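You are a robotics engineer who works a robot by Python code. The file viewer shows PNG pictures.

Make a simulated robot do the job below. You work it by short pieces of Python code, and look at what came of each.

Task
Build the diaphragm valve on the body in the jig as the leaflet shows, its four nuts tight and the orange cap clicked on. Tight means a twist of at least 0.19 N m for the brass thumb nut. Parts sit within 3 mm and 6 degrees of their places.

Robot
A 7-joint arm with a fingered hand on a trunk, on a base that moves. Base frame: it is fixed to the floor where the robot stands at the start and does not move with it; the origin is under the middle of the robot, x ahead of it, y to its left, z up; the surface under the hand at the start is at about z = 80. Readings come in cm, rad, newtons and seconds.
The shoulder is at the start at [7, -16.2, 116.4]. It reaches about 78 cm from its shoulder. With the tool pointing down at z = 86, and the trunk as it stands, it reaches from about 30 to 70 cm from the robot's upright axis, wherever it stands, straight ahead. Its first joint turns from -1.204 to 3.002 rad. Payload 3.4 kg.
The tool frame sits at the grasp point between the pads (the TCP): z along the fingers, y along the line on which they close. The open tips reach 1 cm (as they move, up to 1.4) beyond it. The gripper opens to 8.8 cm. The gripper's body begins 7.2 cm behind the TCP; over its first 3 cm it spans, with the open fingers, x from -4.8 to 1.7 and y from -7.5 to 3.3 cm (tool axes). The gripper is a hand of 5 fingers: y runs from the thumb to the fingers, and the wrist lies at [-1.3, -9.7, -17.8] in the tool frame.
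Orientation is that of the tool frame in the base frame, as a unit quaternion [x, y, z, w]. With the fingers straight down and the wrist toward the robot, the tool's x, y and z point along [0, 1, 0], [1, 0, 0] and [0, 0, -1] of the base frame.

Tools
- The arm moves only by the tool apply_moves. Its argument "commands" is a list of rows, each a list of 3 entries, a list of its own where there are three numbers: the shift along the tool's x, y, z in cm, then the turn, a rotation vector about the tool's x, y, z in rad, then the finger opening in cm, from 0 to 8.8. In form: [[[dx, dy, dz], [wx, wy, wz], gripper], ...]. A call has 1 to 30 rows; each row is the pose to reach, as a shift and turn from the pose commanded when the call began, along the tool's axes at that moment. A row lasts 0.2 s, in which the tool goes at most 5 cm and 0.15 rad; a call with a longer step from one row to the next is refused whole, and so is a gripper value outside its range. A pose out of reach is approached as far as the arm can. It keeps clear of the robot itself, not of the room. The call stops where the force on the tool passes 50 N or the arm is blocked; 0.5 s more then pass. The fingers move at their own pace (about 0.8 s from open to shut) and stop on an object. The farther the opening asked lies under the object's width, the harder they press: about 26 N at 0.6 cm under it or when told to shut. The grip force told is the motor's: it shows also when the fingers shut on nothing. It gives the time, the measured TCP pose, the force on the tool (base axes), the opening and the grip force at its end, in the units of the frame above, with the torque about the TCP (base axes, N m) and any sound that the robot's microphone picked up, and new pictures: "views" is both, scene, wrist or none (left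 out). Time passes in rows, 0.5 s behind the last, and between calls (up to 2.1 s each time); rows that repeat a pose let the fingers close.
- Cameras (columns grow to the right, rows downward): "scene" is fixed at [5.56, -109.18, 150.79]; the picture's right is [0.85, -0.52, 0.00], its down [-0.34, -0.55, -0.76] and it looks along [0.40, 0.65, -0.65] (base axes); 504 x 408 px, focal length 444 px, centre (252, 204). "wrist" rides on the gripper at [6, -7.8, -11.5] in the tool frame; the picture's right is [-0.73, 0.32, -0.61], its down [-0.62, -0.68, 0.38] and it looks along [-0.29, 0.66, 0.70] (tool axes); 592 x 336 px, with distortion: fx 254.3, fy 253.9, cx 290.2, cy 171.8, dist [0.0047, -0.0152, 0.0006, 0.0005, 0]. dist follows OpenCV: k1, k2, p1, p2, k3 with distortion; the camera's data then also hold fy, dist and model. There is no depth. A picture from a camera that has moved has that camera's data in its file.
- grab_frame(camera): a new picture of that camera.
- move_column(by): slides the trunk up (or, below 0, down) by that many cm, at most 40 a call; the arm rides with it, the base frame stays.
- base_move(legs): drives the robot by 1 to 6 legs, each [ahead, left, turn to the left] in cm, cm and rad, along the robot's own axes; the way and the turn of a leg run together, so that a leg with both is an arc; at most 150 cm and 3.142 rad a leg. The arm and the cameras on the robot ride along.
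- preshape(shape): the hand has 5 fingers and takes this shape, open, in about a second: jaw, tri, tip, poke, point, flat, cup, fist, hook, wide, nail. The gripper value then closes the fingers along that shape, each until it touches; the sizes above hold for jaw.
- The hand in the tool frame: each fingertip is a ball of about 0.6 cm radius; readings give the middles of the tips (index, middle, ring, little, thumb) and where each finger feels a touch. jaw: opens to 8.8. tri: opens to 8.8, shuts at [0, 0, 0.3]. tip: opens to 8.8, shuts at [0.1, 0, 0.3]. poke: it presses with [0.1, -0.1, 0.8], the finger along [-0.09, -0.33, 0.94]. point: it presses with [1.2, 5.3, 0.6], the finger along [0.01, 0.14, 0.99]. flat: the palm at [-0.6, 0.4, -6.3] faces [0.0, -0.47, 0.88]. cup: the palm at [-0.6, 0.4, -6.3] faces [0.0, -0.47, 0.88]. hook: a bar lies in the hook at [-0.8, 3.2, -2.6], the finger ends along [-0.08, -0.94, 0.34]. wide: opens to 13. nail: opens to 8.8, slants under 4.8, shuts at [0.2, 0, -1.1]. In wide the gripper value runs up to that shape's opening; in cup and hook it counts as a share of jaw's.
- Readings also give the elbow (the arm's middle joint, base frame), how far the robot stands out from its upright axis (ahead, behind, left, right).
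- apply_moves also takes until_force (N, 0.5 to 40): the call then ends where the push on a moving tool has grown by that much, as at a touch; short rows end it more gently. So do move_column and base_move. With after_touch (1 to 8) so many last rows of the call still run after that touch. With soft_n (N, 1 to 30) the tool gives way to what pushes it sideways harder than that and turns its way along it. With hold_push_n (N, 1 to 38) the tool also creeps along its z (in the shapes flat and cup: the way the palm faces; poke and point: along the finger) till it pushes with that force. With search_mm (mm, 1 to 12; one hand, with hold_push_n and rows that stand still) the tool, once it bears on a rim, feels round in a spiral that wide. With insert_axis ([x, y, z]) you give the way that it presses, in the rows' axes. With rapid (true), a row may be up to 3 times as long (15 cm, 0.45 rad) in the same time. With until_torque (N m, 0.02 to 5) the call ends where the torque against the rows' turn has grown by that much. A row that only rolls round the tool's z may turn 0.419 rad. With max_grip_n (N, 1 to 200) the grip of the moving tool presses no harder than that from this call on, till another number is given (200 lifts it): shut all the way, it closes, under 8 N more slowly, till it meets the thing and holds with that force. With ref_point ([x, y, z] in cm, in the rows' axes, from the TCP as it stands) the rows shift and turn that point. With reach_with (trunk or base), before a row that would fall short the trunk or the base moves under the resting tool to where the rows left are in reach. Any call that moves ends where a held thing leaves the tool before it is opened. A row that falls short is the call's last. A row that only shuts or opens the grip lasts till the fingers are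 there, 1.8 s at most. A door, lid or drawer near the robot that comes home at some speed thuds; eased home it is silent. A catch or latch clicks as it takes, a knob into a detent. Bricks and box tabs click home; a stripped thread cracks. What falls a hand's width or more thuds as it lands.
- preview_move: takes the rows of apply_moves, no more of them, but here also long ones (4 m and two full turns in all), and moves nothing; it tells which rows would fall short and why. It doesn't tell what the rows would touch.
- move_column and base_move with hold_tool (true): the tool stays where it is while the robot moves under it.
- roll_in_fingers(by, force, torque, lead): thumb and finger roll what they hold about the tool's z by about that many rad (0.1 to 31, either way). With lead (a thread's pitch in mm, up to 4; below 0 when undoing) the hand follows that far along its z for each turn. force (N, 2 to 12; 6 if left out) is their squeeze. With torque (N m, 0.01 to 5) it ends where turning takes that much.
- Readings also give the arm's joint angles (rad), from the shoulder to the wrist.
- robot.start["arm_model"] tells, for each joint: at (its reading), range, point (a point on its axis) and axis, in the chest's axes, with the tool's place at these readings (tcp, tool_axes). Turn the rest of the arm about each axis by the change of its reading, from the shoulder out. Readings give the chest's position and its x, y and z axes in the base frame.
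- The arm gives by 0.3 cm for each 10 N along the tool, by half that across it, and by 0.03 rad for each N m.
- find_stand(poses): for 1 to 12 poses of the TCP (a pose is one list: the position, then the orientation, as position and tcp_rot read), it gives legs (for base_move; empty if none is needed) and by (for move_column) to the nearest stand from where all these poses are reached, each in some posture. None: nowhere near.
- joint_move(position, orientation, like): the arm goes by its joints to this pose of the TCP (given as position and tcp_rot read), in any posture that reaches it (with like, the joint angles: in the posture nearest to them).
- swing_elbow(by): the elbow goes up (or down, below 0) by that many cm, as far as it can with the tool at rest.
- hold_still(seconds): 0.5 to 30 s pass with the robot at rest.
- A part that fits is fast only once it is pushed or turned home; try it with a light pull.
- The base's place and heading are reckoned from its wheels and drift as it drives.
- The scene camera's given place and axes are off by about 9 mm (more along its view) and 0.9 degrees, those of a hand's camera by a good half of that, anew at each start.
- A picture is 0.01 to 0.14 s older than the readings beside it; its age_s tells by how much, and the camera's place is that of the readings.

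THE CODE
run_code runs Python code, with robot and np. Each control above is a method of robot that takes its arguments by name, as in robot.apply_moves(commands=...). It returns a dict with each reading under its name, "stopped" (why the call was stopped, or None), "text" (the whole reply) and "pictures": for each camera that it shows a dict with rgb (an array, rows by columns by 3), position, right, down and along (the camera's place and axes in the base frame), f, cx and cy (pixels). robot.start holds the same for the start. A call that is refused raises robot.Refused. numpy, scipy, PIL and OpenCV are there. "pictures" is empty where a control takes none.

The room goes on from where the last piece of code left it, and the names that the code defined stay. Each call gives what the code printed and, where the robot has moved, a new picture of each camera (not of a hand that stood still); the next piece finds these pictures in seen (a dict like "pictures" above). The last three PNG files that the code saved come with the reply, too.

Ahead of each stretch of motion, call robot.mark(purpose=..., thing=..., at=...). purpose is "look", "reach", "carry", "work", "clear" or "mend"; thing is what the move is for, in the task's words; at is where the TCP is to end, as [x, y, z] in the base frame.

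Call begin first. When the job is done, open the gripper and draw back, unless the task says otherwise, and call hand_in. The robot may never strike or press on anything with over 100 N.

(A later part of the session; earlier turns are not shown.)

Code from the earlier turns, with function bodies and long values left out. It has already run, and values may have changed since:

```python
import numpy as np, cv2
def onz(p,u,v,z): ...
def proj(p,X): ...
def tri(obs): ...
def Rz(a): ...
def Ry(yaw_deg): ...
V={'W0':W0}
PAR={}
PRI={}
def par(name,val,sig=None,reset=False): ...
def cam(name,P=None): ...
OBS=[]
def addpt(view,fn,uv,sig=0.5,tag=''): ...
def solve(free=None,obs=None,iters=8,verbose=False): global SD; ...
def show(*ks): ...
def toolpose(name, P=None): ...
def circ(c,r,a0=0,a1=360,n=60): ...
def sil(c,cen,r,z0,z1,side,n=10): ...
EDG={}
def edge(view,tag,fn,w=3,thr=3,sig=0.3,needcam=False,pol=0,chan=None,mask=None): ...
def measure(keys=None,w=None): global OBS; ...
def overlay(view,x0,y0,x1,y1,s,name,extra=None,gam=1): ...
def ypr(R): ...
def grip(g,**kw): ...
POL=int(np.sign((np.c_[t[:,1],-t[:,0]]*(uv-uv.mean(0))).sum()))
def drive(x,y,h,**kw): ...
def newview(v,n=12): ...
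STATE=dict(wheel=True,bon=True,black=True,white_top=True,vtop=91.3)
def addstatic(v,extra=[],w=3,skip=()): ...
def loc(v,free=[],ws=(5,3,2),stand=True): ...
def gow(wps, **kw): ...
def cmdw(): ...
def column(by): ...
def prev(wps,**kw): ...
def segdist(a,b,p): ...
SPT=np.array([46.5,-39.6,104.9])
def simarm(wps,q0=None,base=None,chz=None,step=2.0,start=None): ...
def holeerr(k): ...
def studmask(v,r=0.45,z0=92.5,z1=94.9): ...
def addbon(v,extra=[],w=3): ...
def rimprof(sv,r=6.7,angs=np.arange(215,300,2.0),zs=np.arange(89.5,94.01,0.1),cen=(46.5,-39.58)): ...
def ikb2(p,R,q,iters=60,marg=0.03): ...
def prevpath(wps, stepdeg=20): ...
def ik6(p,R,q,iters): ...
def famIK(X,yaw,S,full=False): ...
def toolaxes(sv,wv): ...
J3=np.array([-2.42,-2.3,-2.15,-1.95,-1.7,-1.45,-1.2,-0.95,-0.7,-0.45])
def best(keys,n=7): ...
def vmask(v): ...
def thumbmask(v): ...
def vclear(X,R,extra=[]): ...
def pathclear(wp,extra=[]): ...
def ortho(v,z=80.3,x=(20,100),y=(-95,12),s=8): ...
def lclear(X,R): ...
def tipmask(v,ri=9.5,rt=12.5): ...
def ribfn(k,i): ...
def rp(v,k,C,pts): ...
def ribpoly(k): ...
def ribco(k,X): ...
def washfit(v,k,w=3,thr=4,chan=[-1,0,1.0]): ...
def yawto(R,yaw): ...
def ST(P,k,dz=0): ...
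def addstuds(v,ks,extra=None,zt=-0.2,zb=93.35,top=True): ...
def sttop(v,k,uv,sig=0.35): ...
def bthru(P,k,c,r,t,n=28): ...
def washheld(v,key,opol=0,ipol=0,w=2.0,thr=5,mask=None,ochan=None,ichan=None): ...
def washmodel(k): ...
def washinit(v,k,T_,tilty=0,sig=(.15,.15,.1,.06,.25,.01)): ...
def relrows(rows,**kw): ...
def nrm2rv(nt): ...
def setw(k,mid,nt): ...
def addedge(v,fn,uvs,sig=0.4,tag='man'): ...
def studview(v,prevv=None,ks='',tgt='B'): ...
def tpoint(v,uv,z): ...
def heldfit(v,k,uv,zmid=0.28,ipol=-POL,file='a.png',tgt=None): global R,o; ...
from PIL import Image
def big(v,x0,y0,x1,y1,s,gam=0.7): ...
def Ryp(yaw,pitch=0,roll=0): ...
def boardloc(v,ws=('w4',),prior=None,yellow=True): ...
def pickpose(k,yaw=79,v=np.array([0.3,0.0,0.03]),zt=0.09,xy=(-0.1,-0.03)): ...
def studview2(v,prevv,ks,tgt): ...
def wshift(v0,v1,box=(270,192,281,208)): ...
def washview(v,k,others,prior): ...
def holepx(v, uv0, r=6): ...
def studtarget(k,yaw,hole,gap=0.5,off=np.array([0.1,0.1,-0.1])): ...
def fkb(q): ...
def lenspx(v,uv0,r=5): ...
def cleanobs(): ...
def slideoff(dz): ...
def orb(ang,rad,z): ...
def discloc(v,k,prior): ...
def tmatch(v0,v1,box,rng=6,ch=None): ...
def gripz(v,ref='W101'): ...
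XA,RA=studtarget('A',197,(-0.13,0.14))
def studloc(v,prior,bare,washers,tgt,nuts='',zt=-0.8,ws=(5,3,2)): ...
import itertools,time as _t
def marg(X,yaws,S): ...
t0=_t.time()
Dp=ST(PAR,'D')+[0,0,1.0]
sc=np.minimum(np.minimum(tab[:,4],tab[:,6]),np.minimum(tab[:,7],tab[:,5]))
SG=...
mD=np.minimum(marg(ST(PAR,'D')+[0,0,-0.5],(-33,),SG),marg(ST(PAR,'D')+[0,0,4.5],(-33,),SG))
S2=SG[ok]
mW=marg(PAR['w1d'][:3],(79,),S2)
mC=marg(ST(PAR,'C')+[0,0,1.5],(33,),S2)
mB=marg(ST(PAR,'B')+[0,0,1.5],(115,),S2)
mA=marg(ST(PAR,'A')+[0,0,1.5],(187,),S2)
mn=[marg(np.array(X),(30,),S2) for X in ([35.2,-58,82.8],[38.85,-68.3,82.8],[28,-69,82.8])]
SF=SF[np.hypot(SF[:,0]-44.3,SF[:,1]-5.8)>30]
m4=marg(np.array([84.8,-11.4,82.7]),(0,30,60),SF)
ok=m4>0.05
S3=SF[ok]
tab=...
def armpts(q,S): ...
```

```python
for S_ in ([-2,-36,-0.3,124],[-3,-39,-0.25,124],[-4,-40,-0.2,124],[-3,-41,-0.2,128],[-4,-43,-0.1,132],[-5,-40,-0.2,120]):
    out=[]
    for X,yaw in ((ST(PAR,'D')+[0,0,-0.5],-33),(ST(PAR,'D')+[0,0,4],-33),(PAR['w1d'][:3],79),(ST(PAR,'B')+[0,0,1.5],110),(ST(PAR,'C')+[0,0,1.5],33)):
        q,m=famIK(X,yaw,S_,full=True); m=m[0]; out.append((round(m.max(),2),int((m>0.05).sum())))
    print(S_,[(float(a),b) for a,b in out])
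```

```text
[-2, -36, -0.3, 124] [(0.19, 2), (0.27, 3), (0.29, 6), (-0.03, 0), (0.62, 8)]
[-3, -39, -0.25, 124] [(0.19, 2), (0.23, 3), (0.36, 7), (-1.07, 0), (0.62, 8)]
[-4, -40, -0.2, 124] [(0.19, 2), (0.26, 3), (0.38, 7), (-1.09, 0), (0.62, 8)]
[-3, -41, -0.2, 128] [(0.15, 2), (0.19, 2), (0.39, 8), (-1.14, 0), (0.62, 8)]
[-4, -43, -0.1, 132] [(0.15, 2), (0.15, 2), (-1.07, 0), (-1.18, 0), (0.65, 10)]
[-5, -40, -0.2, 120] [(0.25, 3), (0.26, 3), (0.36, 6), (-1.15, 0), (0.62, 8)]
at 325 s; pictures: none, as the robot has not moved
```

```python
Q=(-4,-40,-0.2)
pc=cmdw()[0]
wp=[(pc+[0,0.1,3.0],RA,2.8),(orb(105,7.5,99.5),Ry(185),2.8),(orb(60,8.5,99.8),Ry(155),2.8),(orb(10,11,100),Ry(125),2.8),(np.array([63.5,-49.5,100]),Ry(96.3),2.8)]
pathclear(wp); print([lclear(w[0],w[1])[0] for w in wp]); print(prev(wp)[:40])
robot.mark(purpose='reach',thing='washer',at=[48.8,-61.5,82.3])
r=gow(wp,v=4.0,w=0.135)
r=drive(*Q)
r=column(124-r['chest position'][2])
print(cmdw()[0],ypr(cmdw()[1]),r['elbow'],r['joint angles'])
```

```text
clear [(0.8, 0), (2.5, 0), (4.6, 0), (5.6, 5), (7.5, 6)] elbow 26.0 fore 12.9
[np.float64(23.18), np.float64(24.04), np.float64(19.7), np.float64(14.51), np.float64(8.96)]
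every row is in reach
fingertips at the 
t 328.2 p [63.83, -49.35, 99.99] ypr [96.07  0.35 -0.1 ] F [0.1, 0.3, 0.8] M [-0.05, 0.01, 0.01] g 2.81 0.0 stop None
    joints allow a turn about the tool's z of : [0.698, -0.698]
t 330.2 p [45.03, -63.41, 99.8] ypr [78.75  0.24  0.09] F [0.0, -0.1, -0.5] M [0.04, -0.04, -0.02] g 2.81 0.1 stop None
   base [-4.08, -40.43, -0.202]
t 331.8 p [44.95, -63.41, 92.31] ypr [78.75  0.34 -0.03] F [-0.3, -0.4, 0.0] M [0.03, 0.03, -0.01] g 2.81 0.0 stop None
   column: actual-cmd [-0.19 -0.08 -0.03] [-4.13, -40.57, 124.19]
[ 44.72976419 -63.10336792  92.29334612] [78.69  0.26 -0.04] [21.46, -79.23, 121.37] [1.511, 0.665, -1.993, 1.272, 2.374, -0.86, -1.381]
at 332 s; pictures: scene, wrist
```

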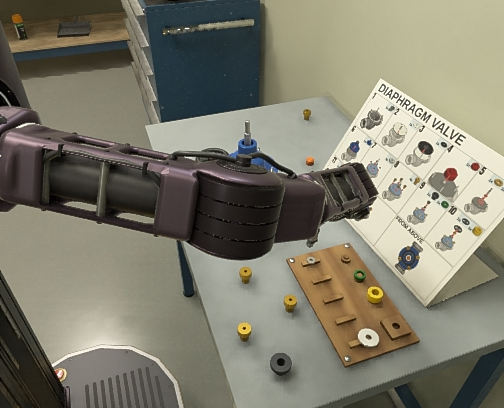

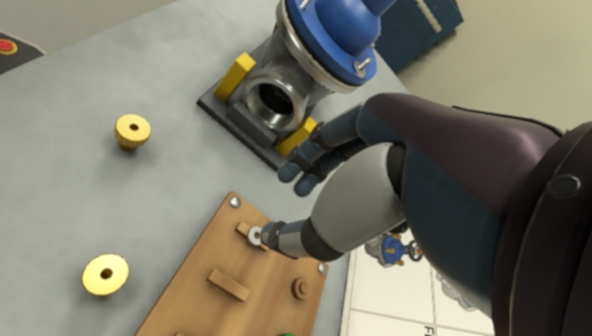

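```python
v='W126'; newview(v,24)
PRI['v_'+v]=(np.array([0.1,0,0,0,0,0.]),np.array([.05,.05,.1,.002,.002,.002])); PAR['v_'+v][:]=PRI['v_'+v][0]
addstatic(v,vmask(v)); washfit(v,'w1d'); STATE['bore']=False; addbon(v,[]); STATE['bore']=True
loc(v,ws=(9,6,4,2))
overlay(v,60,0,420,336,3,'a.png',extra=[ribpoly(k) for k in (1,2,3)]+[circ(ST(PAR,k),0.21,0,359) for k in 'CD']+[circ(PAR['nut1'],1.2,0,359),circ(PAR['nut2'],1.2,0,359)])
print(PAR['st5'],PAR['nut1'],PAR['nut2'])
```

```text
fit: n 109 median|r| 0.29
fit: n 111 median|r| 0.243
fit: n 114 median|r| 0.274
fit: n 118 median|r| 0.291
v_W126 [ 0.1013  0.0006 -0.1046  0.001  -0.0022 -0.0001] +- [0.05  0.05  0.034 0.001 0.001 0.002]
st6 [ 0.2139  0.3976 -0.0098] +- [0.083 0.059 0.002]
[-0.31729768  0.15106547 -0.00108396] [ 35.18166508 -57.98086233  83.20764358] [ 38.84928606 -68.27802854  83.19832173]
at 332 s; pictures: a.png
```

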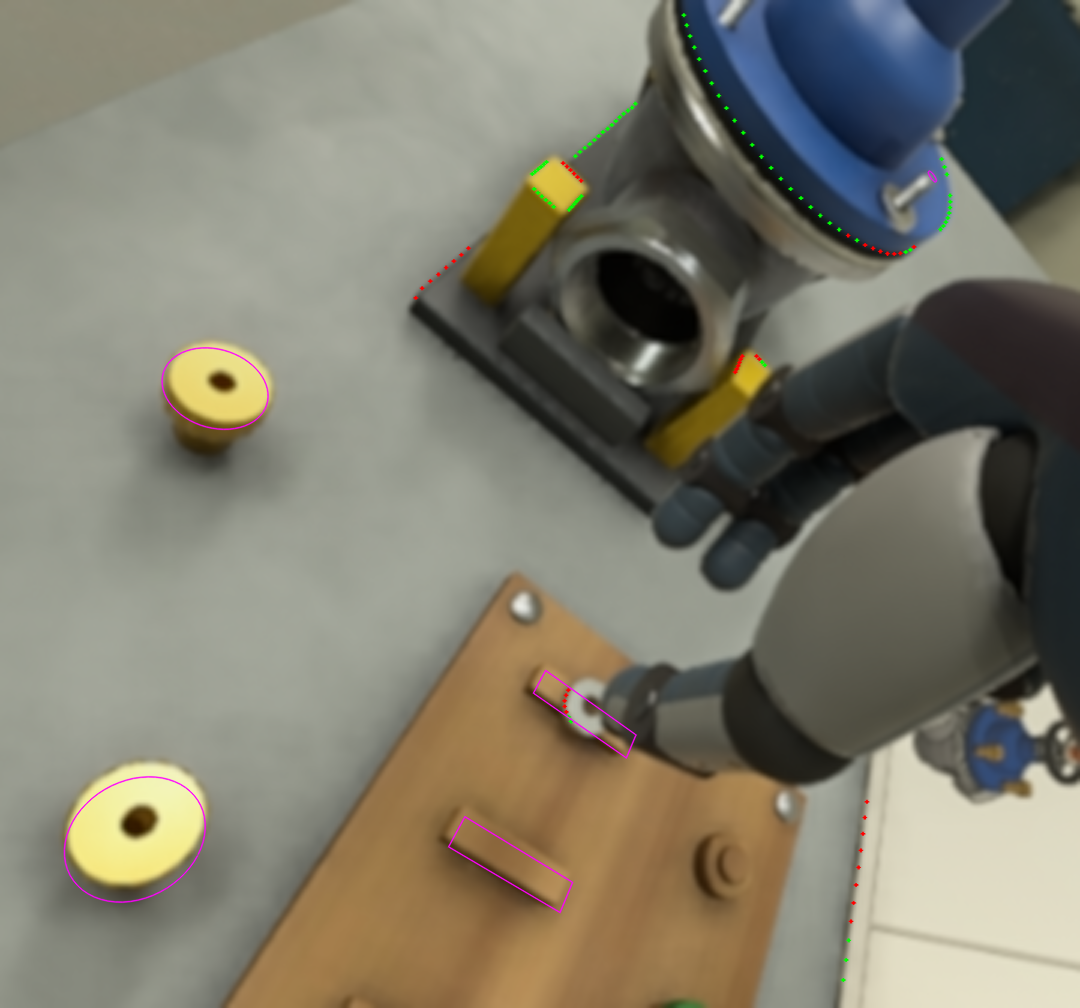

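```python
ims=[]
for v in ('W97','W107','W114','W126'):
    uv=proj(cam(v),PAR['nut2'][None])[0]; x0,y0=int(uv[0])-50,int(uv[1])-35
    x0=max(x0,0); y0=min(max(y0,0),236)
    ims.append(big(v,x0,y0,x0+100,y0+100,7,0.8)); print(v,x0,y0)
Image.fromarray(np.vstack([np.hstack(ims[:2]),np.hstack(ims[2:])])).save('a.png')
```

```text
W97 138 36
W107 54 114
W114 177 21
W126 55 236
at 332 s; pictures: a.png
```

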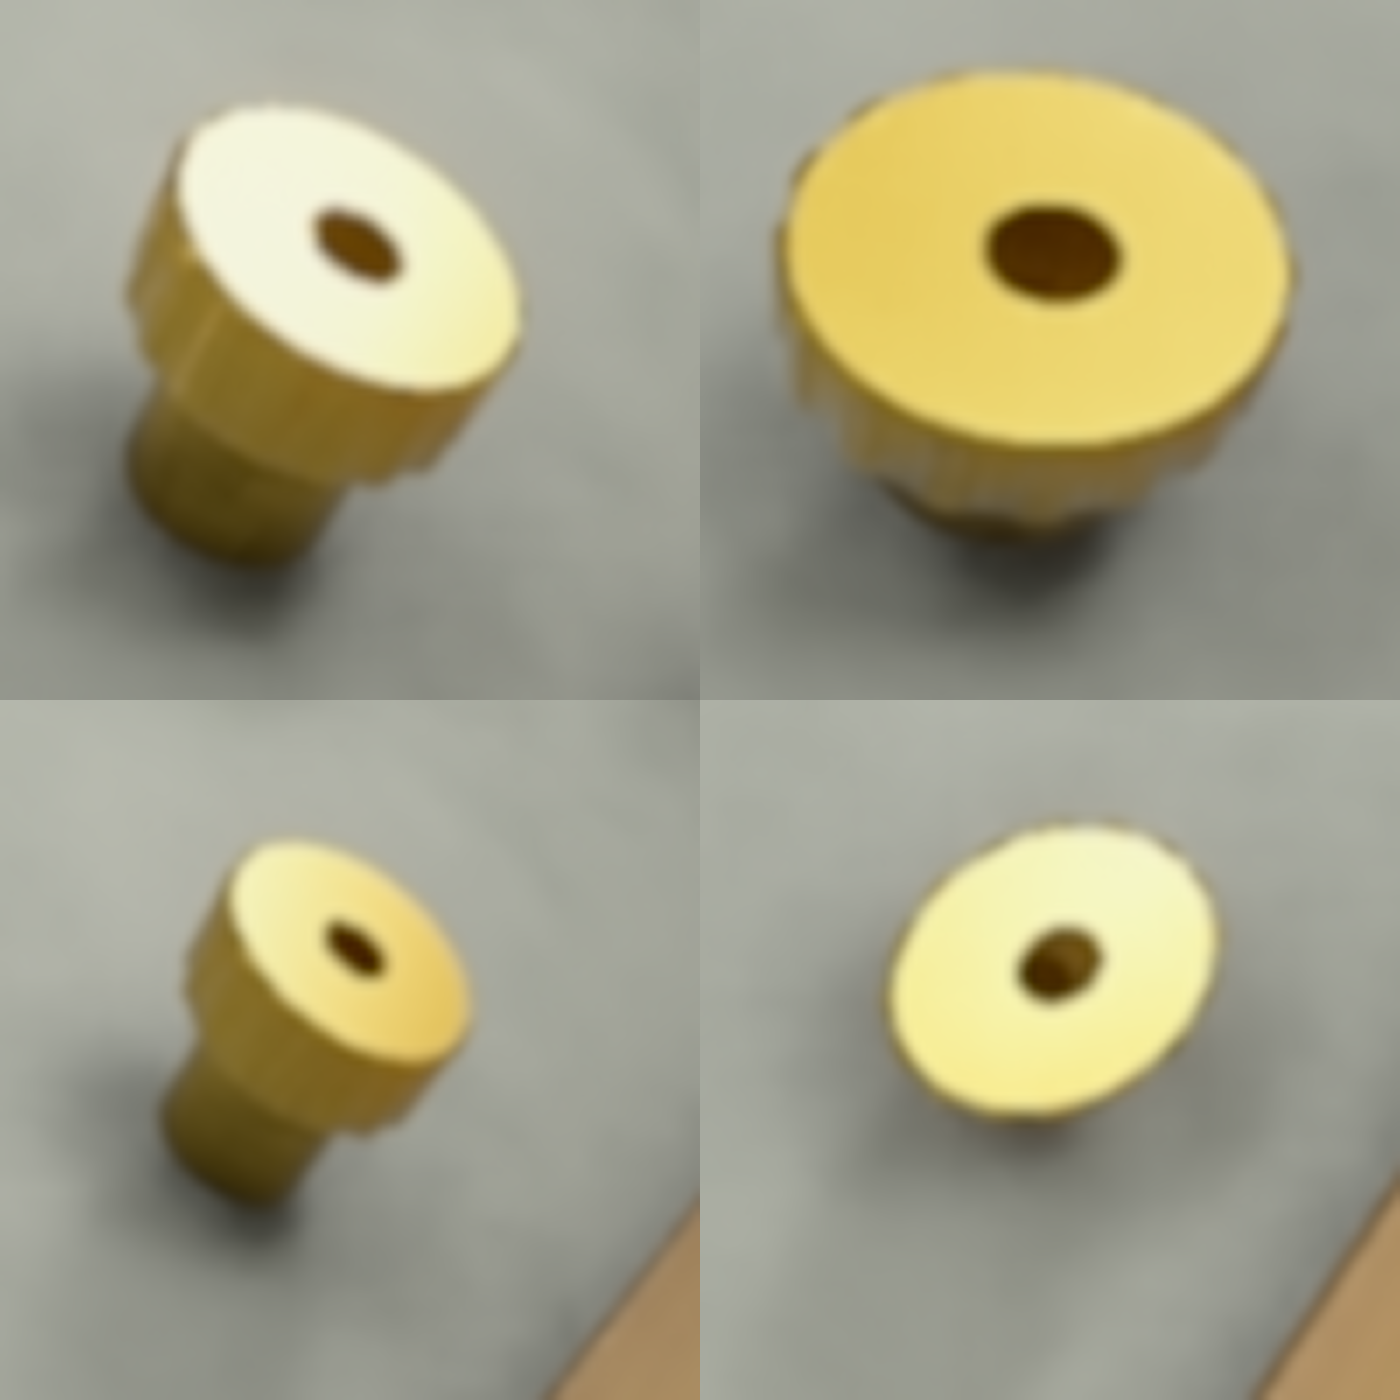

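```python
obs_=[(cam('W97'),138+358/7-0.5,36+245/7-0.5),(cam('W107'),54+353/7-0.5,114+254/7-0.5),(cam('W114'),177+356/7-0.5,21+249/7-0.5),(cam('W126'),55+361/7-0.5,236+264/7-0.5)]
X,res=tri(obs_); print(X,res)
par('n2',X,[.3,.3,.3],reset=True); par('nd',[1.2,0.31,1.1,0.75,2.9],[.2,.1,.3,.2,.4],reset=True)
X1=onz(cam('W126'),60+222/3-0.5,381/3-0.5,X[2]); par('n1',X1,[.3,.3,.2],reset=True)
NCH=[0.5,0.5,-1]
def camang(c,X): d=c['position']-X; return np.degrees(np.arctan2(d[1],d[0]))
def nutfit(v,k,side=True,w=3):
    a=camang(cam(v),PAR[k])
    edge(v,k+'_i',lambda P:circ(P[k][:3],P['nd'][1],n=20),w=w,thr=15,chan=[.5,.5,0],pol=POL)
    edge(v,k+'_f',lambda P:circ(P[k][:3],P['nd'][0],a+110,a+250,20),w=w,thr=6,chan=NCH,pol=-POL)
    edge(v,k+'_n',lambda P:circ(P[k][:3],P['nd'][0],a-70,a+70,20),w=w,thr=15,chan=[.5,.5,0],pol=-POL)
    if side:
        edge(v,k+'_b',lambda P:circ(P[k][:3]-[0,0,P['nd'][4]],P['nd'][3],a-70,a+70,14),w=w,thr=2,chan=NCH,pol=-POL)
        for sd in (1,-1):
            edge(v,k+'_s%d'%sd,(lambda P,c,sd=sd:sil(c,P[k],P['nd'][3],P[k][2]-P['nd'][4]+0.1,P[k][2]-P['nd'][4]+0.8,sd,6)),needcam=True,w=w,thr=5,chan=NCH,pol=0)
            edge(v,k+'_h%d'%sd,(lambda P,sd=sd:circ(P[k][:3]-[0,0,P['nd'][2]],P['nd'][0],a+sd*55,a+sd*80,6)),w=w,thr=5,chan=NCH,pol=0)
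VN=[('W97',1),('W98',1),('W100',1),('W107',0),('W114',1),('W119',1),('W126',0)]
for v,sd in VN: nutfit(v,'n2',sd)
nutfit('W126','n1',0); nutfit('W107','n1',0); nutfit('W98','n1',0)
for w in (4,3,2):
    measure(lambda k:k[1].startswith('n2_') or k[1].startswith('n1_'),w=w); solve(free=['n1','n2','nd'])
show('n1','n2','nd')
def nutmodel(k):
    X=PAR[k][:3]; d=PAR['nd']; return [circ(X,d[0],0,359),circ(X,d[1],0,359),circ(X-[0,0,d[2]],d[0],0,359),circ(X-[0,0,d[4]],d[3],0,359)]
ims=[]
for v in ('W97','W107','W114','W126'):
    uv=proj(cam(v),PAR['n2'][None])[0]; x0,y0=int(uv[0])-50,int(uv[1])-35
    x0=max(x0,0); y0=min(max(y0,0),236)
    overlay(v,x0,y0,x0+100,y0+100,7,'t.png',extra=nutmodel('n2'),gam=0.8); ims.append(np.array(Image.open('t.png')))
Image.fromarray(np.vstack([np.hstack(ims[:2]),np.hstack(ims[2:])])).save('t.png')
```

```text
[ 38.79198341 -68.04965627  83.00621634] [array([-0.6,  0.6]), array([ 2.3, -2.7]), array([-1. , -0.3]), array([0.2, 1.7])]
fit: n 661 median|r| 0.278
fit: n 621 median|r| 0.237
fit: n 617 median|r| 0.234
n1 [ 35.175 -57.641  83.038] +- [0.006 0.011 0.014]
n2 [ 38.844 -68.303  83.232] +- [0.001 0.004 0.005]
nd [1.19  0.3   1.045 0.729 2.917] +- [0.001 0.002 0.011 0.003 0.007]
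at 332 s; pictures: t.png
```

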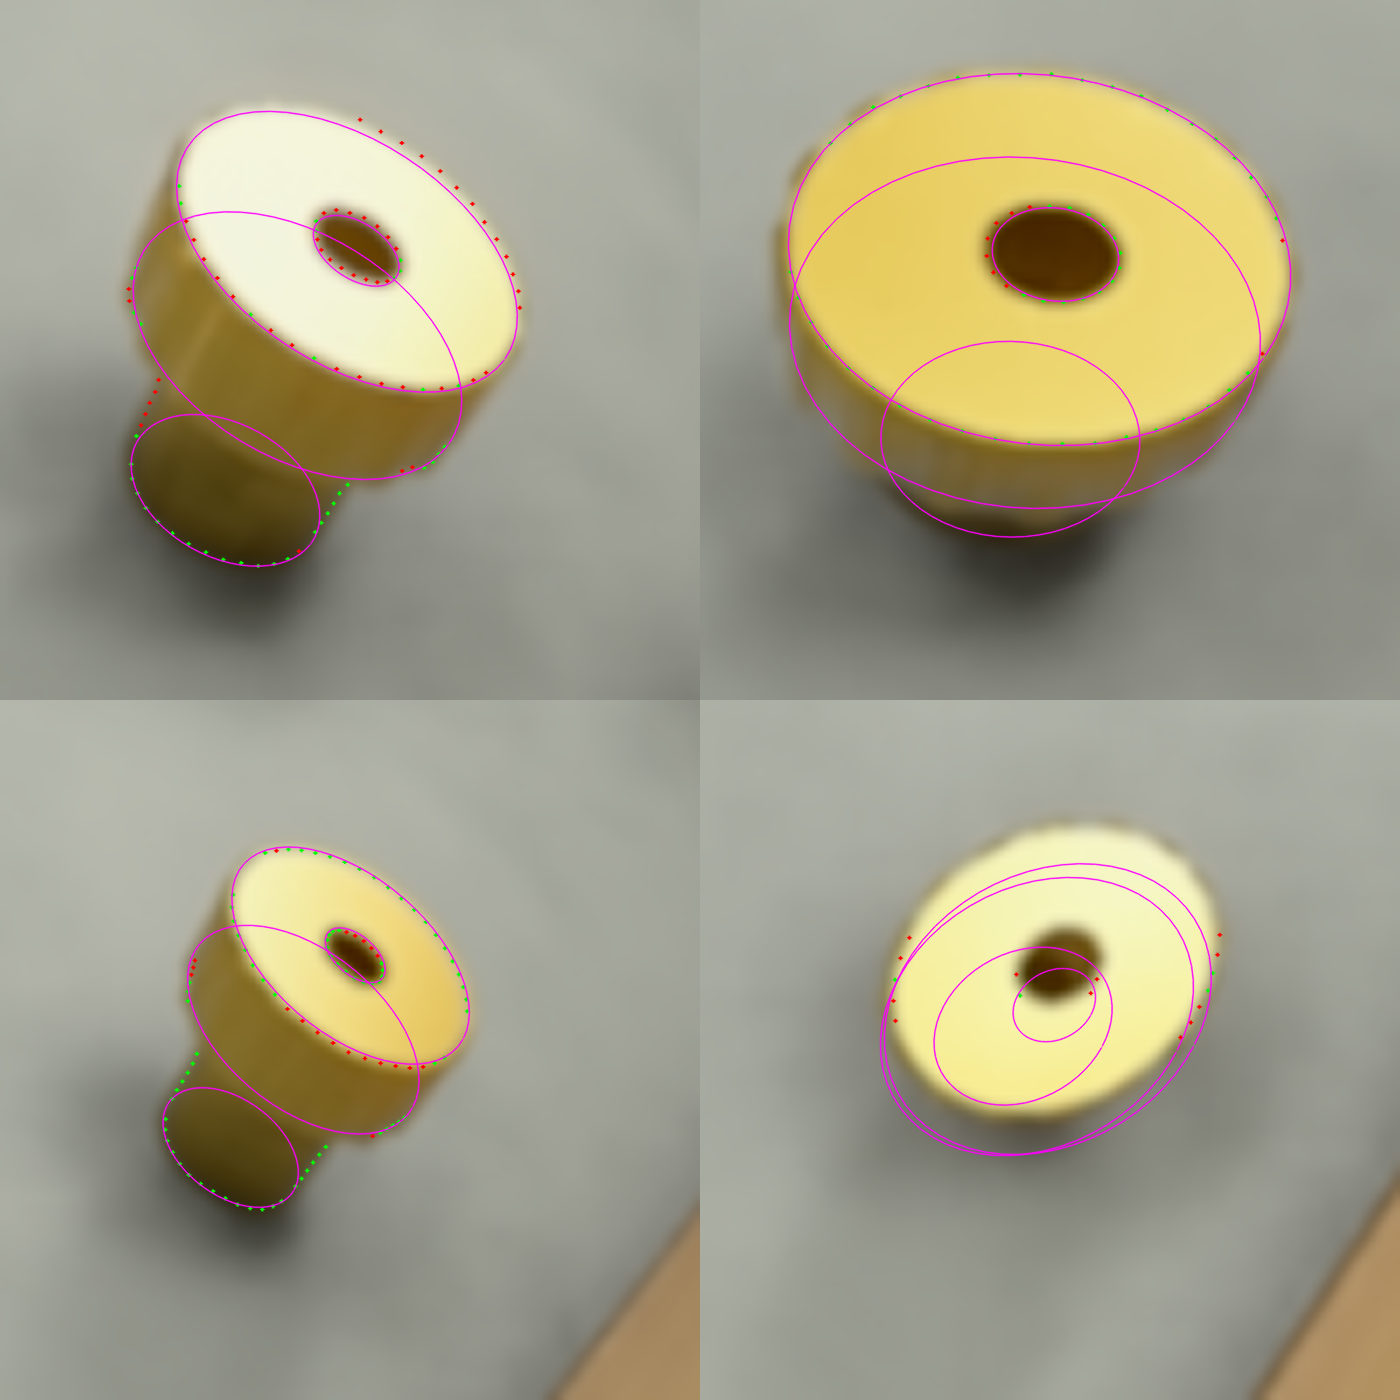

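```python
v='W126'
addpt(v,'n2',(55+361/7-0.5,236+264/7-0.5),0.1,'man')
addpt(v,'w1d',(60+592/3-0.5,708/3-0.5),0.3,'man2')
EDG.pop((v,'n1_i'),None);EDG.pop((v,'n1_f'),None);EDG.pop((v,'n1_n'),None); OBS[:]=[ob for ob in OBS if not(ob['view']==v and ob['tag'].startswith('n1_'))]
solve(free=['v_'+v,'st6']); loc(v,ws=(6,4,2))
PAR['n1'][:]=onz(cam(v),60+222/3-0.5,381/3-0.5,PAR['n2'][2]); PRI['n1']=(PAR['n1'].copy(),np.array([.3,.3,.02]))
nutfit(v,'n1',0)
for w in (4,3,2): measure(lambda k:k[1].startswith('n1_'),w=w); solve(free=['n1'])
show('n1')
overlay(v,60,0,420,336,3,'a.png',extra=[ribpoly(k) for k in (1,2,3)]+[circ(ST(PAR,k),0.21,0,359) for k in 'CD'])
```

```text
fit: n 138 median|r| 0.29
fit: n 188 median|r| 0.243
fit: n 189 median|r| 0.238
fit: n 177 median|r| 0.207
v_W126 [ 0.1009  0.0001  0.107  -0.0032 -0.0067 -0.0001] +- [0.05  0.05  0.026 0.001 0.001 0.002]
st6 [ 0.0571  0.2065 -0.0043] +- [0.083 0.058 0.002]
fit: n 78 median|r| 0.131
fit: n 79 median|r| 0.129
fit: n 79 median|r| 0.13
n1 [ 35.224 -58.031  83.26 ] +- [0.005 0.009 0.011]
at 332 s; pictures: a.png
```

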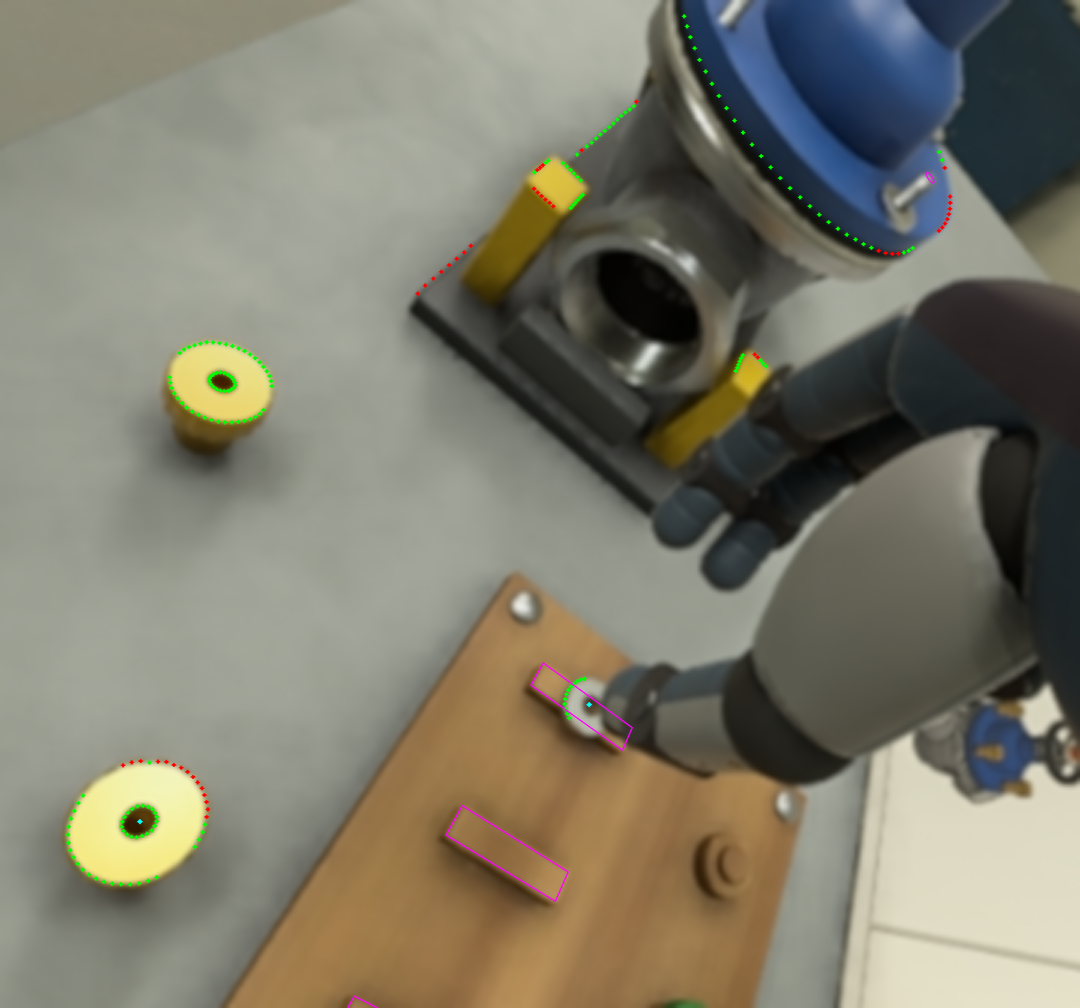

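```python
Xp,Rp=pickpose('w1d',v=np.array([0.1,0,0.05]),zt=0.0,xy=(0.02,0.0))
wp=[(Xp+[-0.5,-0.2,4],Rp,2.8),(Xp+[0,0,2.0],Rp,2.8),(Xp+[0,0,0.9],Rp,2.6)]
pathclear(wp); print(prev(wp+[(Xp,Rp,2)])[:200].split('fingertips')[0])
r=gow(wp,v=3.0)
def nwview(v,k,prior,new=True):
    if new: newview(v,24)
    PRI['v_'+v]=(prior.copy(),np.array([.2,.2,.15,.003,.003,.002])); PAR['v_'+v][:]=PRI['v_'+v][0]
    washfit(v,k); nutfit(v,'n1',0); nutfit(v,'n2',0)
    loc(v,stand=False,ws=(7,5,3,2))
    o,R=toolpose(v); t=R.T@(PAR[k][:3]-o); print(v,o.round(2),'washer top in tool',t.round(2),ypr(R)); return o,R,t
for v,k in (('W100','w3c'),('W108','w2'),('W115','w4'),('W119','w4b')): nwview(v,k,PAR['v_W100'].copy(),False)
o,R,t=nwview('W127','w1d',PAR['v_W126'])
overlay('W127',20,60,380,336,3,'a.png',gam=0.8,extra=[ribpoly(k) for k in (1,2,3)])
```

```text
clear [(10.7, 7), (10.6, 7), (10.7, 7)] elbow 39.3 fore 31.8
every row is in reach

t 333.3 p [48.68, -61.68, 82.82] ypr [79.45  0.15  0.33] F [0.2, 0.4, -0.3] M [0.0, -0.03, 0.02] g 2.66 0.0 stop None
    joints allow a turn about the tool's z of : [0.698, -0.175]
fit: n 164 median|r| 0.184
fit: n 164 median|r| 0.183
fit: n 162 median|r| 0.181
fit: n 163 median|r| 0.178
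v_W100 [ 0.3354  0.0279 -0.0587  0.0044  0.002  -0.0007] +- [0.022 0.023 0.016 0.002 0.001 0.001]
W100 [ 46.79 -71.25  82.22] washer top in tool [ 0.05 -0.07 -0.  ] [78.96 -0.35  0.23]
fit: n 88 median|r| 0.171
fit: n 89 median|r| 0.163
fit: n 89 median|r| 0.162
fit: n 89 median|r| 0.162
v_W108 [ 0.4237 -0.0978  0.0568  0.0041  0.004   0.0002] +- [0.022 0.026 0.022 0.003 0.001 0.001]
W108 [ 47.93 -66.29  82.27] washer top in tool [ 0.09 -0.07  0.09] [79.11 -0.33  0.43]
fit: n 169 median|r| 0.218
fit: n 167 median|r| 0.17
fit: n 166 median|r| 0.177
fit: n 165 median|r| 0.179
v_W115 [ 0.4006 -0.0973  0.0524  0.0025  0.0036 -0.001 ] +- [0.02  0.012 0.013 0.001 0.001 0.001]
W115 [ 45.89 -76.21  82.35] washer top in tool [0.09 0.04 0.17] [78.73 -0.14  0.11]
fit: n 201 median|r| 0.199
fit: n 201 median|r| 0.213
fit: n 201 median|r| 0.215
fit: n 201 median|r| 0.215
v_W119 [ 0.3785  0.0893  0.0087  0.0019  0.0031 -0.0006] +- [0.021 0.012 0.014 0.001 0.001 0.001]
W119 [ 45.96 -76.26  82.24] washer top in tool [-0.03 -0.05  0.06] [78.77  0.05  0.16]
fit: n 84 median|r| 0.152
fit: n 90 median|r| 0.088
fit: n 90 median|r| 0.087
fit: n 90 median|r| 0.087
v_W127 [ 0.1195  0.0395  0.0516 -0.0005  0.0035  0.0041] +- [0.013 0.027 0.023 0.002 0.001 0.   ]
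W127 [ 48.73 -61.57  82.86] washer top in tool [-0.08  0.07  0.69] [79.3   0.08  0.42]
at 333 s; pictures: scene, wrist, a.png
```

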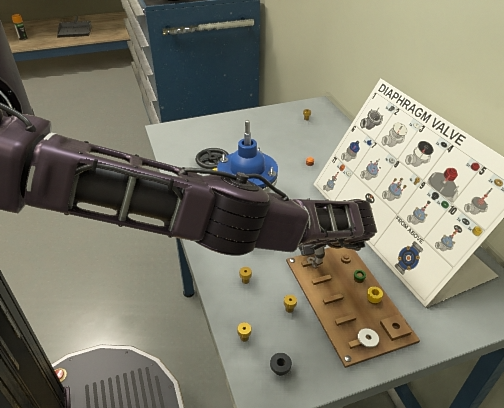

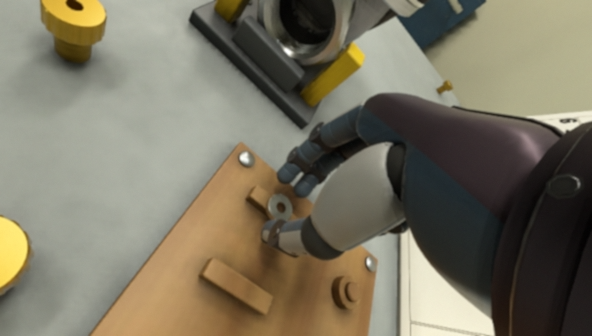

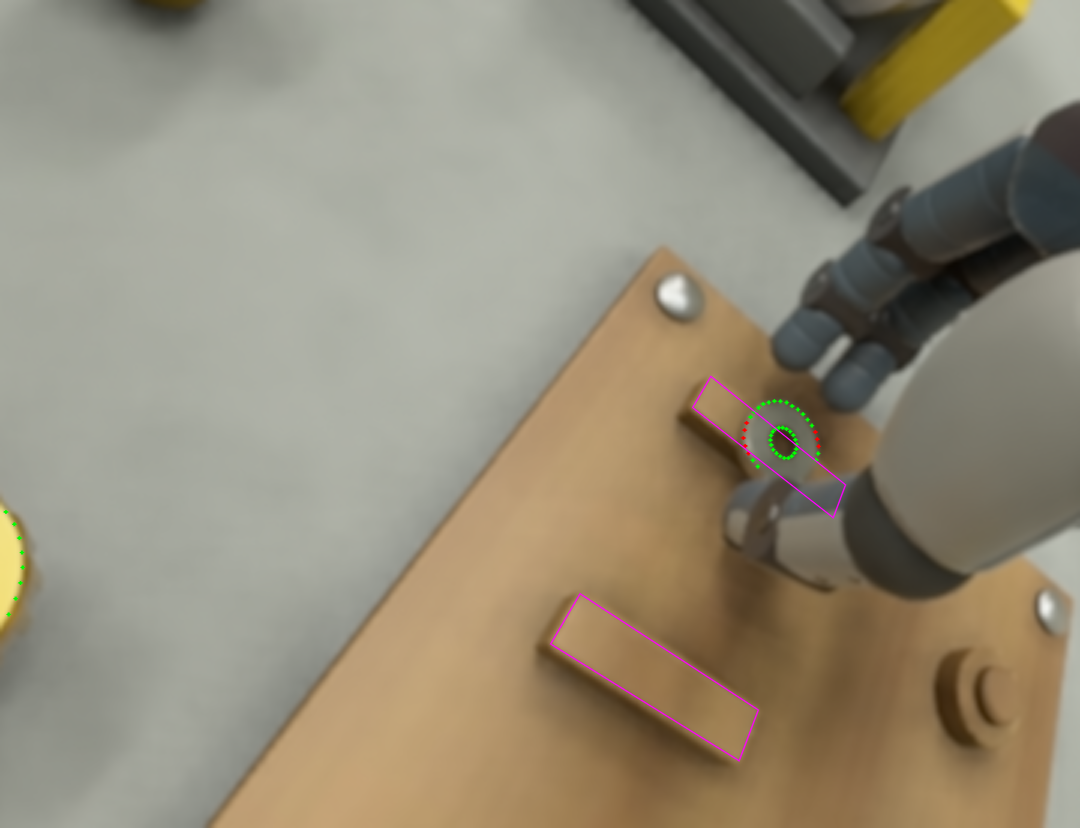

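```python
d=t-[0.02,0.0,0.02]
r=relrows([[[float(d[0]),float(d[1]),0.35],[0,0,0],2.5],[[float(d[0]),float(d[1]),float(d[2])],[0,0,0],2.3]])
o,R,t=nwview('W128','w1d',PAR['v_W127'])
if abs(t[0])<0.16 and abs(t[1])<0.2 and -0.09<t[2]<0.09:
    r=grip(0,max_grip_n=1.5); print(r['fingertips'])
    newview('W129',24); gripz('W129')
    Image.fromarray(np.hstack([big(v,262,182,312,232,10) for v in ('W101','W120','W129')])).save('a.png')
```

```text
t 334.2 p [48.73, -61.75, 82.17] ypr [79.45  0.14  0.22] F [0.0, -0.1, 0.5] M [0.05, -0.02, 0.0] g 2.38 0.1 stop None
    joints allow a turn about the tool's z of : [0.873, 0.0]
fit: n 59 median|r| 0.114
fit: n 58 median|r| 0.108
fit: n 58 median|r| 0.11
fit: n 58 median|r| 0.109
v_W128 [ 0.1501  0.0889  0.0796 -0.0011  0.0022  0.004 ] +- [0.015 0.028 0.025 0.003 0.001 0.001]
W128 [ 48.88 -61.53  82.29] washer top in tool [0.06 0.01 0.12] [79.32  0.29  0.34]
at 334 s; pictures: scene, wrist
```

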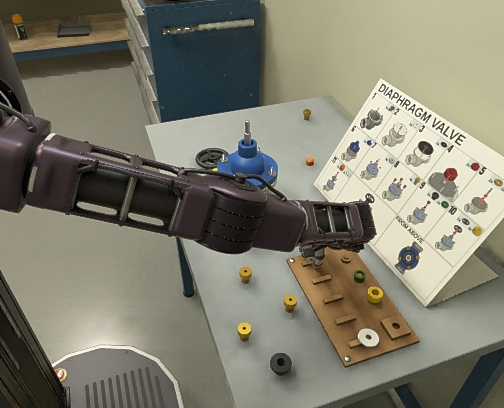

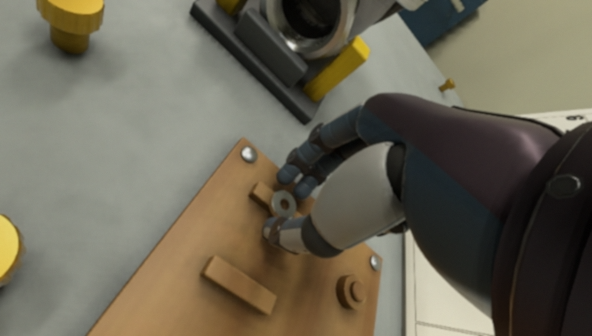

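```python
r=relrows([[[0,0,0.1],[0,0,0],2.3],[[0,0,0.1],[0,0,0],0]],max_grip_n=1.5); print(r['fingertips'])
newview('W129',24); gripz('W129')
Image.fromarray(np.hstack([big(v,262,182,312,232,10) for v in ('W101','W120','W129')])).save('a.png')
pc=cmdw()[0]
for yaw in (-30,-38,-45):
    XD,RD_=studtarget('D',yaw,(0.0,0.0),off=np.array([0.1,0.0,0]))
    wp=[(pc+[0,0,3],Ry(76),0),(np.array([44,-58,92.]),Ry(45),0),(np.array([39.5,-50,99.]),Ry(0),0),(XD+[-0.8,-0.8,2.8],RD_,0),(XD+[0,0,0.7],RD_,0),(XD,RD_,0)]
    print(yaw,XD); pathclear(wp); print(prev(wp+[(XD-[0,0,2],RD_,0)])[:500].split('fingertips')[0])
    o_=simarm([(w[0],w[1]) for w in wp],step=1.0); X,q,e,P=o_[-1]; print(q.round(2),max(z[2] for z in o_),P[3].round(1),P[5].round(1))
```

```text
t 335.5 p [48.77, -61.79, 82.08] ypr [79.45  0.14  0.22] F [0.4, -0.4, -0.3] M [-0.01, 0.0, 0.0] g 1.3 2.1 stop None
    touch : [[0.4, 0.7, 0.31], [-0.45, 0.75, 0.45], None, None, [-0.1, -0.97, 0.24]]
    joints allow a turn about the tool's z of : [0.873, 0.0]
[[0.63, 1.08, 0.27], [-0.79, 1.1, 0.42], [-2.13, -0.59, -4.75], [-2.94, -0.72, -5.33], [-0.04, -1.45, 0.26]]
W129 px [ 0.7 -0.2] [0.2 1.9] [ 0. -1.] (0.98, 0.99, 0.96) dI [-0.04  0.05] dM [-0.06 -0.11] dc [ 0.06 -0.02] ray [0.03 0.06] dz -0.09 res [-0.01 -0.01]
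-30 [ 41.46049039 -42.79437639  95.71813145]
clear [(10.6, 7), (8.1, 7), (7.2, 6), (3.4, 6), (1.9, 5), (1.5, 5)] elbow 39.6 fore 23.3
every row is in reach

[ 2.71 -0.38 -2.55  2.01  2.84  0.08  1.41] 23.2141823246635 [ 16.  -47.4 148.6] [ 30.8 -40.5 128.1]
-38 [ 41.46049039 -42.79437639  95.71813145]
clear [(10.6, 7), (8.1, 7), (7.2, 6), (3.8, 6), (2.0, 5), (1.6, 5)] elbow 38.2 fore 16.0
every row is in reach

[ 2.09 -0.38 -2.53  1.79  1.44 -0.9   2.59] 23.2141823246635 [ 27.2 -49.7 136.2] [ 33.1 -37.9 113.5]
-45 [ 41.46049039 -42.79437639  95.71813145]
clear [(10.6, 7), (8.1, 7), (7.2, 6), (4.1, 6), (2.2, 5), (1.8, 5)] elbow 37.5 fore 15.6
every row is in reach

[ 2.07 -0.38 -2.5   1.74  1.53 -0.97  2.6 ] 23.2141823246635 [ 27.5 -49.7 135.5] [ 33.8 -36.9 113.5]
at 336 s; pictures: scene, wrist, a.png
```

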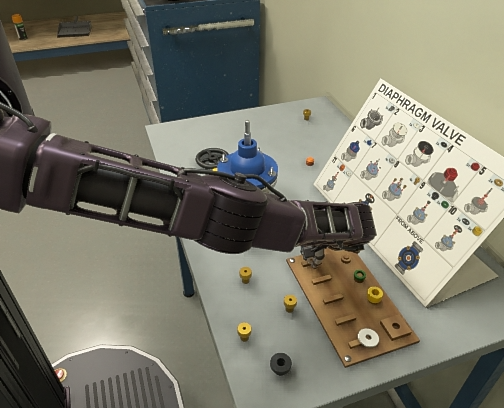

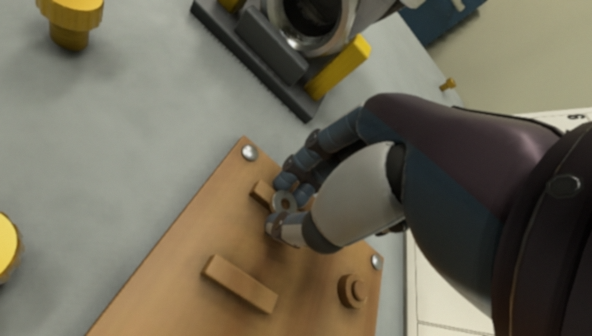

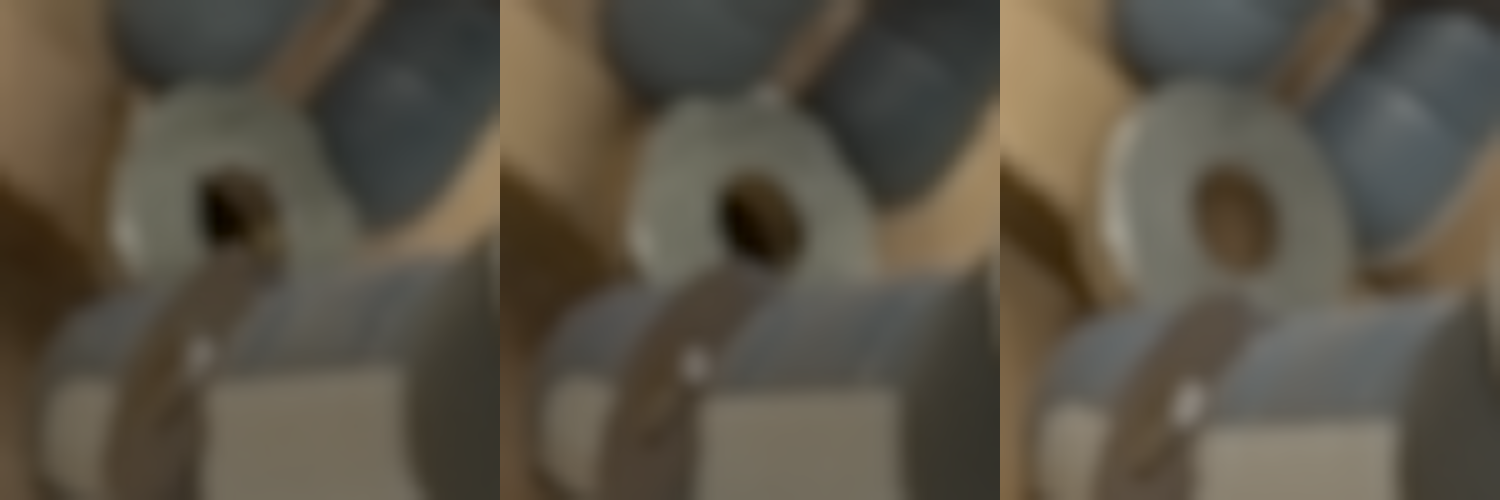

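```python
XD,RD_=studtarget('D',-38,(0.03,0.08),off=np.array([0.1,0.0,0]))
robot.mark(purpose='carry',thing='washer',at=[float(x) for x in XD-[0,0,1.6]])
r=relrows([[[0,0,-0.3],[0,0,0],0],[[0,0,-0.9],[0,0,0],0],[[0,0,-1.7],[0,0,0],0]])
newview('W130',12)
if not r['stopped'] and r['grip_width']>0.7:
    pc=cmdw()[0]
    wp=[(pc+[-0.3,0,2.5],Ry(74),0),(np.array([44,-58,92.]),Ry(45),0),(np.array([39.5,-50,99.]),Ry(0),0),(XD+[-0.8,-0.8,2.8],RD_,0),(XD+[0,0,0.7],RD_,0),(XD,RD_,0)]
    r=gow(wp,v=3.0,w=0.125)
    print(r['elbow'],r['joint angles'],r['chest position'])
newview('W131',32)
overlay('W131',0,0,340,336,3,'t.png',extra=[circ(ST(PAR,k),0.21,0,359) for k in 'ABCD'])
Image.fromarray(np.hstack([big(v,262,182,312,232,10) for v in ('W129','W130','W131')])).save('a.png')
```

```text
t 336.5 p [48.86, -61.84, 83.82] ypr [79.45  0.35  0.08] F [-0.4, 0.4, 0.2] M [-0.03, -0.01, 0.02] g 1.36 1.2 stop None
    touch : [[0.36, 0.67, 0.29], [-0.45, 0.72, 0.28], None, None, [-0.09, -0.93, 0.22]]
    joints allow a turn about the tool's z of : [0.698, -0.175]
t 341.1 p [41.3, -42.91, 95.59] ypr [-37.54   0.15  -0.05] F [0.4, 1.1, -0.1] M [0.06, 0.01, -0.02] g 1.36 1.4 stop None
    touch : [[0.41, 0.79, 0.25], [-0.45, 0.7, 0.3], None, None, [-0.1, -0.97, 0.22]]
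    joints allow a turn about the tool's z of : [0.873, -3.316]
[29.81, -59.57, 128.19] [1.768, -0.058, -2.154, 1.801, 1.15, -1.408, 2.431] [-4.27, -40.54, 123.93]
at 341 s; pictures: scene, wrist, t.png, a.png
```

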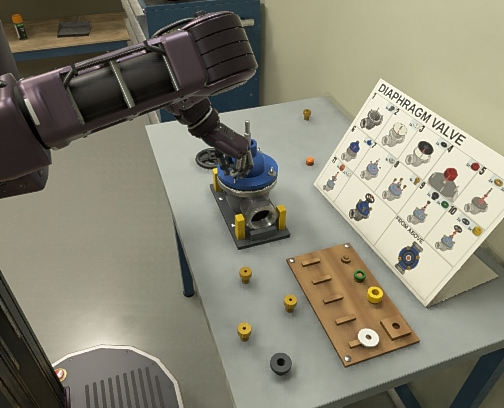

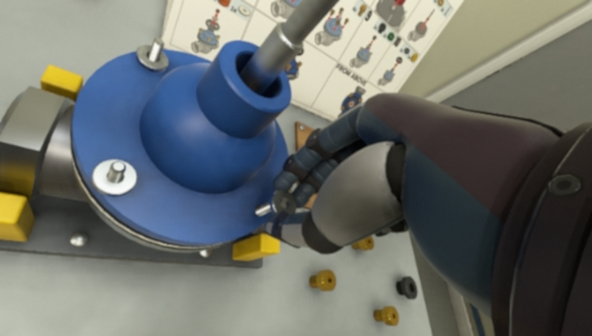

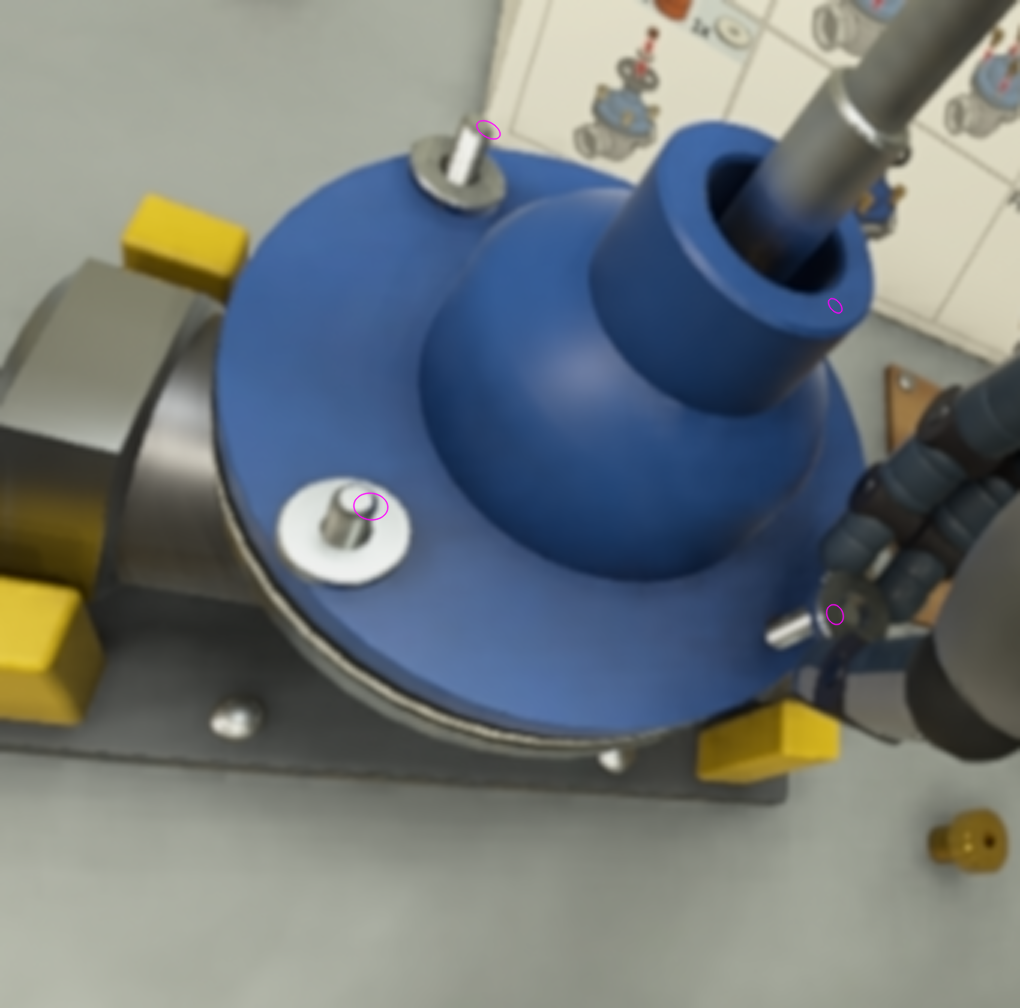

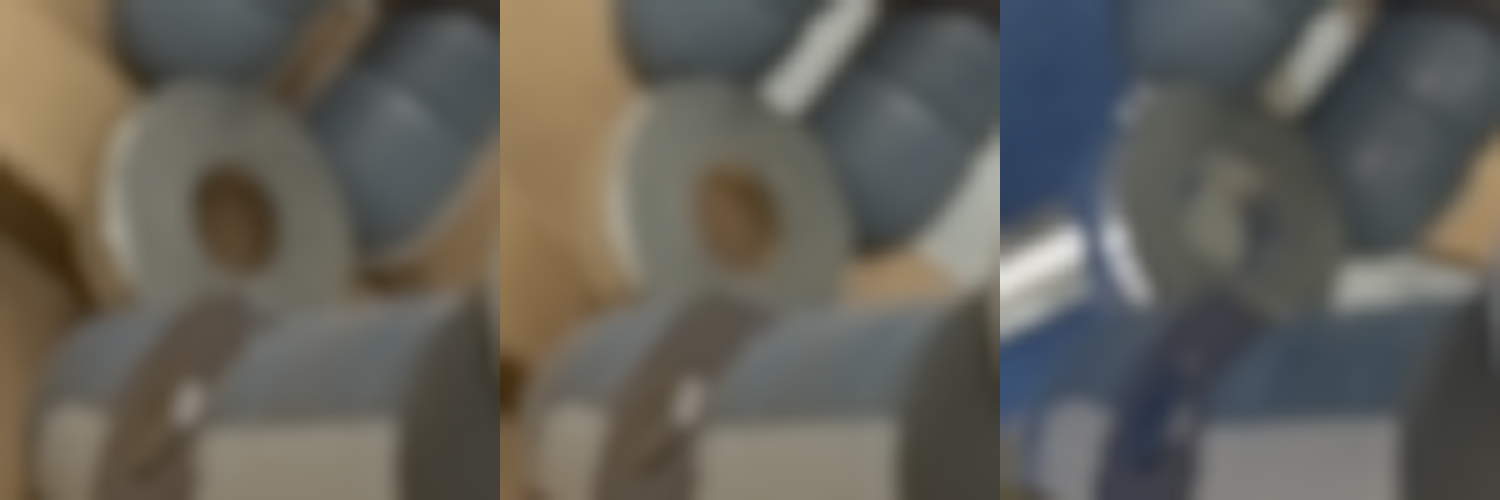

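```python
o,R,s_=studloc('W131',[0.1,-0.2,0,0,0,0],'','AB','D',ws=(7,5,3,2))
S=ST(PAR,'D'); ex=[circ(S,0.21,0,359),circ([S[0],S[1],93.0],0.295,0,359)]
overlay('W131',40,20,320,280,4,'t.png',extra=[circ(ST(PAR,k),0.21,0,359) for k in 'ABCD'])
def enh(v,x0,y0,x1,y1,s,lo=2,hi=90):
    im=cv2.resize(V[v]['rgb'][y0:y1,x0:x1].astype(np.float32),None,fx=s,fy=s,interpolation=cv2.INTER_CUBIC)
    a,b=np.percentile(im,lo),np.percentile(im,hi); return (255*np.clip((im-a)/(b-a),0,1)).astype(np.uint8)
overlay('W131',255,182,305,227,14,'b.png',extra=ex,gam=0.6)
Image.fromarray(np.vstack([np.hstack([enh('W130',255,182,305,227,14),enh('W131',255,182,305,227,14,2,85)]),np.hstack([big('W102',255,182,305,227,14),np.array(Image.open('b.png'))])])).save('b.png')
```

```text
fit: n 133 median|r| 0.825
fit: n 133 median|r| 0.448
fit: n 129 median|r| 0.412
fit: n 122 median|r| 0.348
v_W131 [-0.1123 -0.181  -0.0438 -0.0013 -0.0036 -0.0001] +- [0.016 0.017 0.012 0.001 0.001 0.001]
stud in tool [0.31 0.11 0.78] [-37.78  -0.07  -0.09]
at 341 s; pictures: t.png, b.png
```

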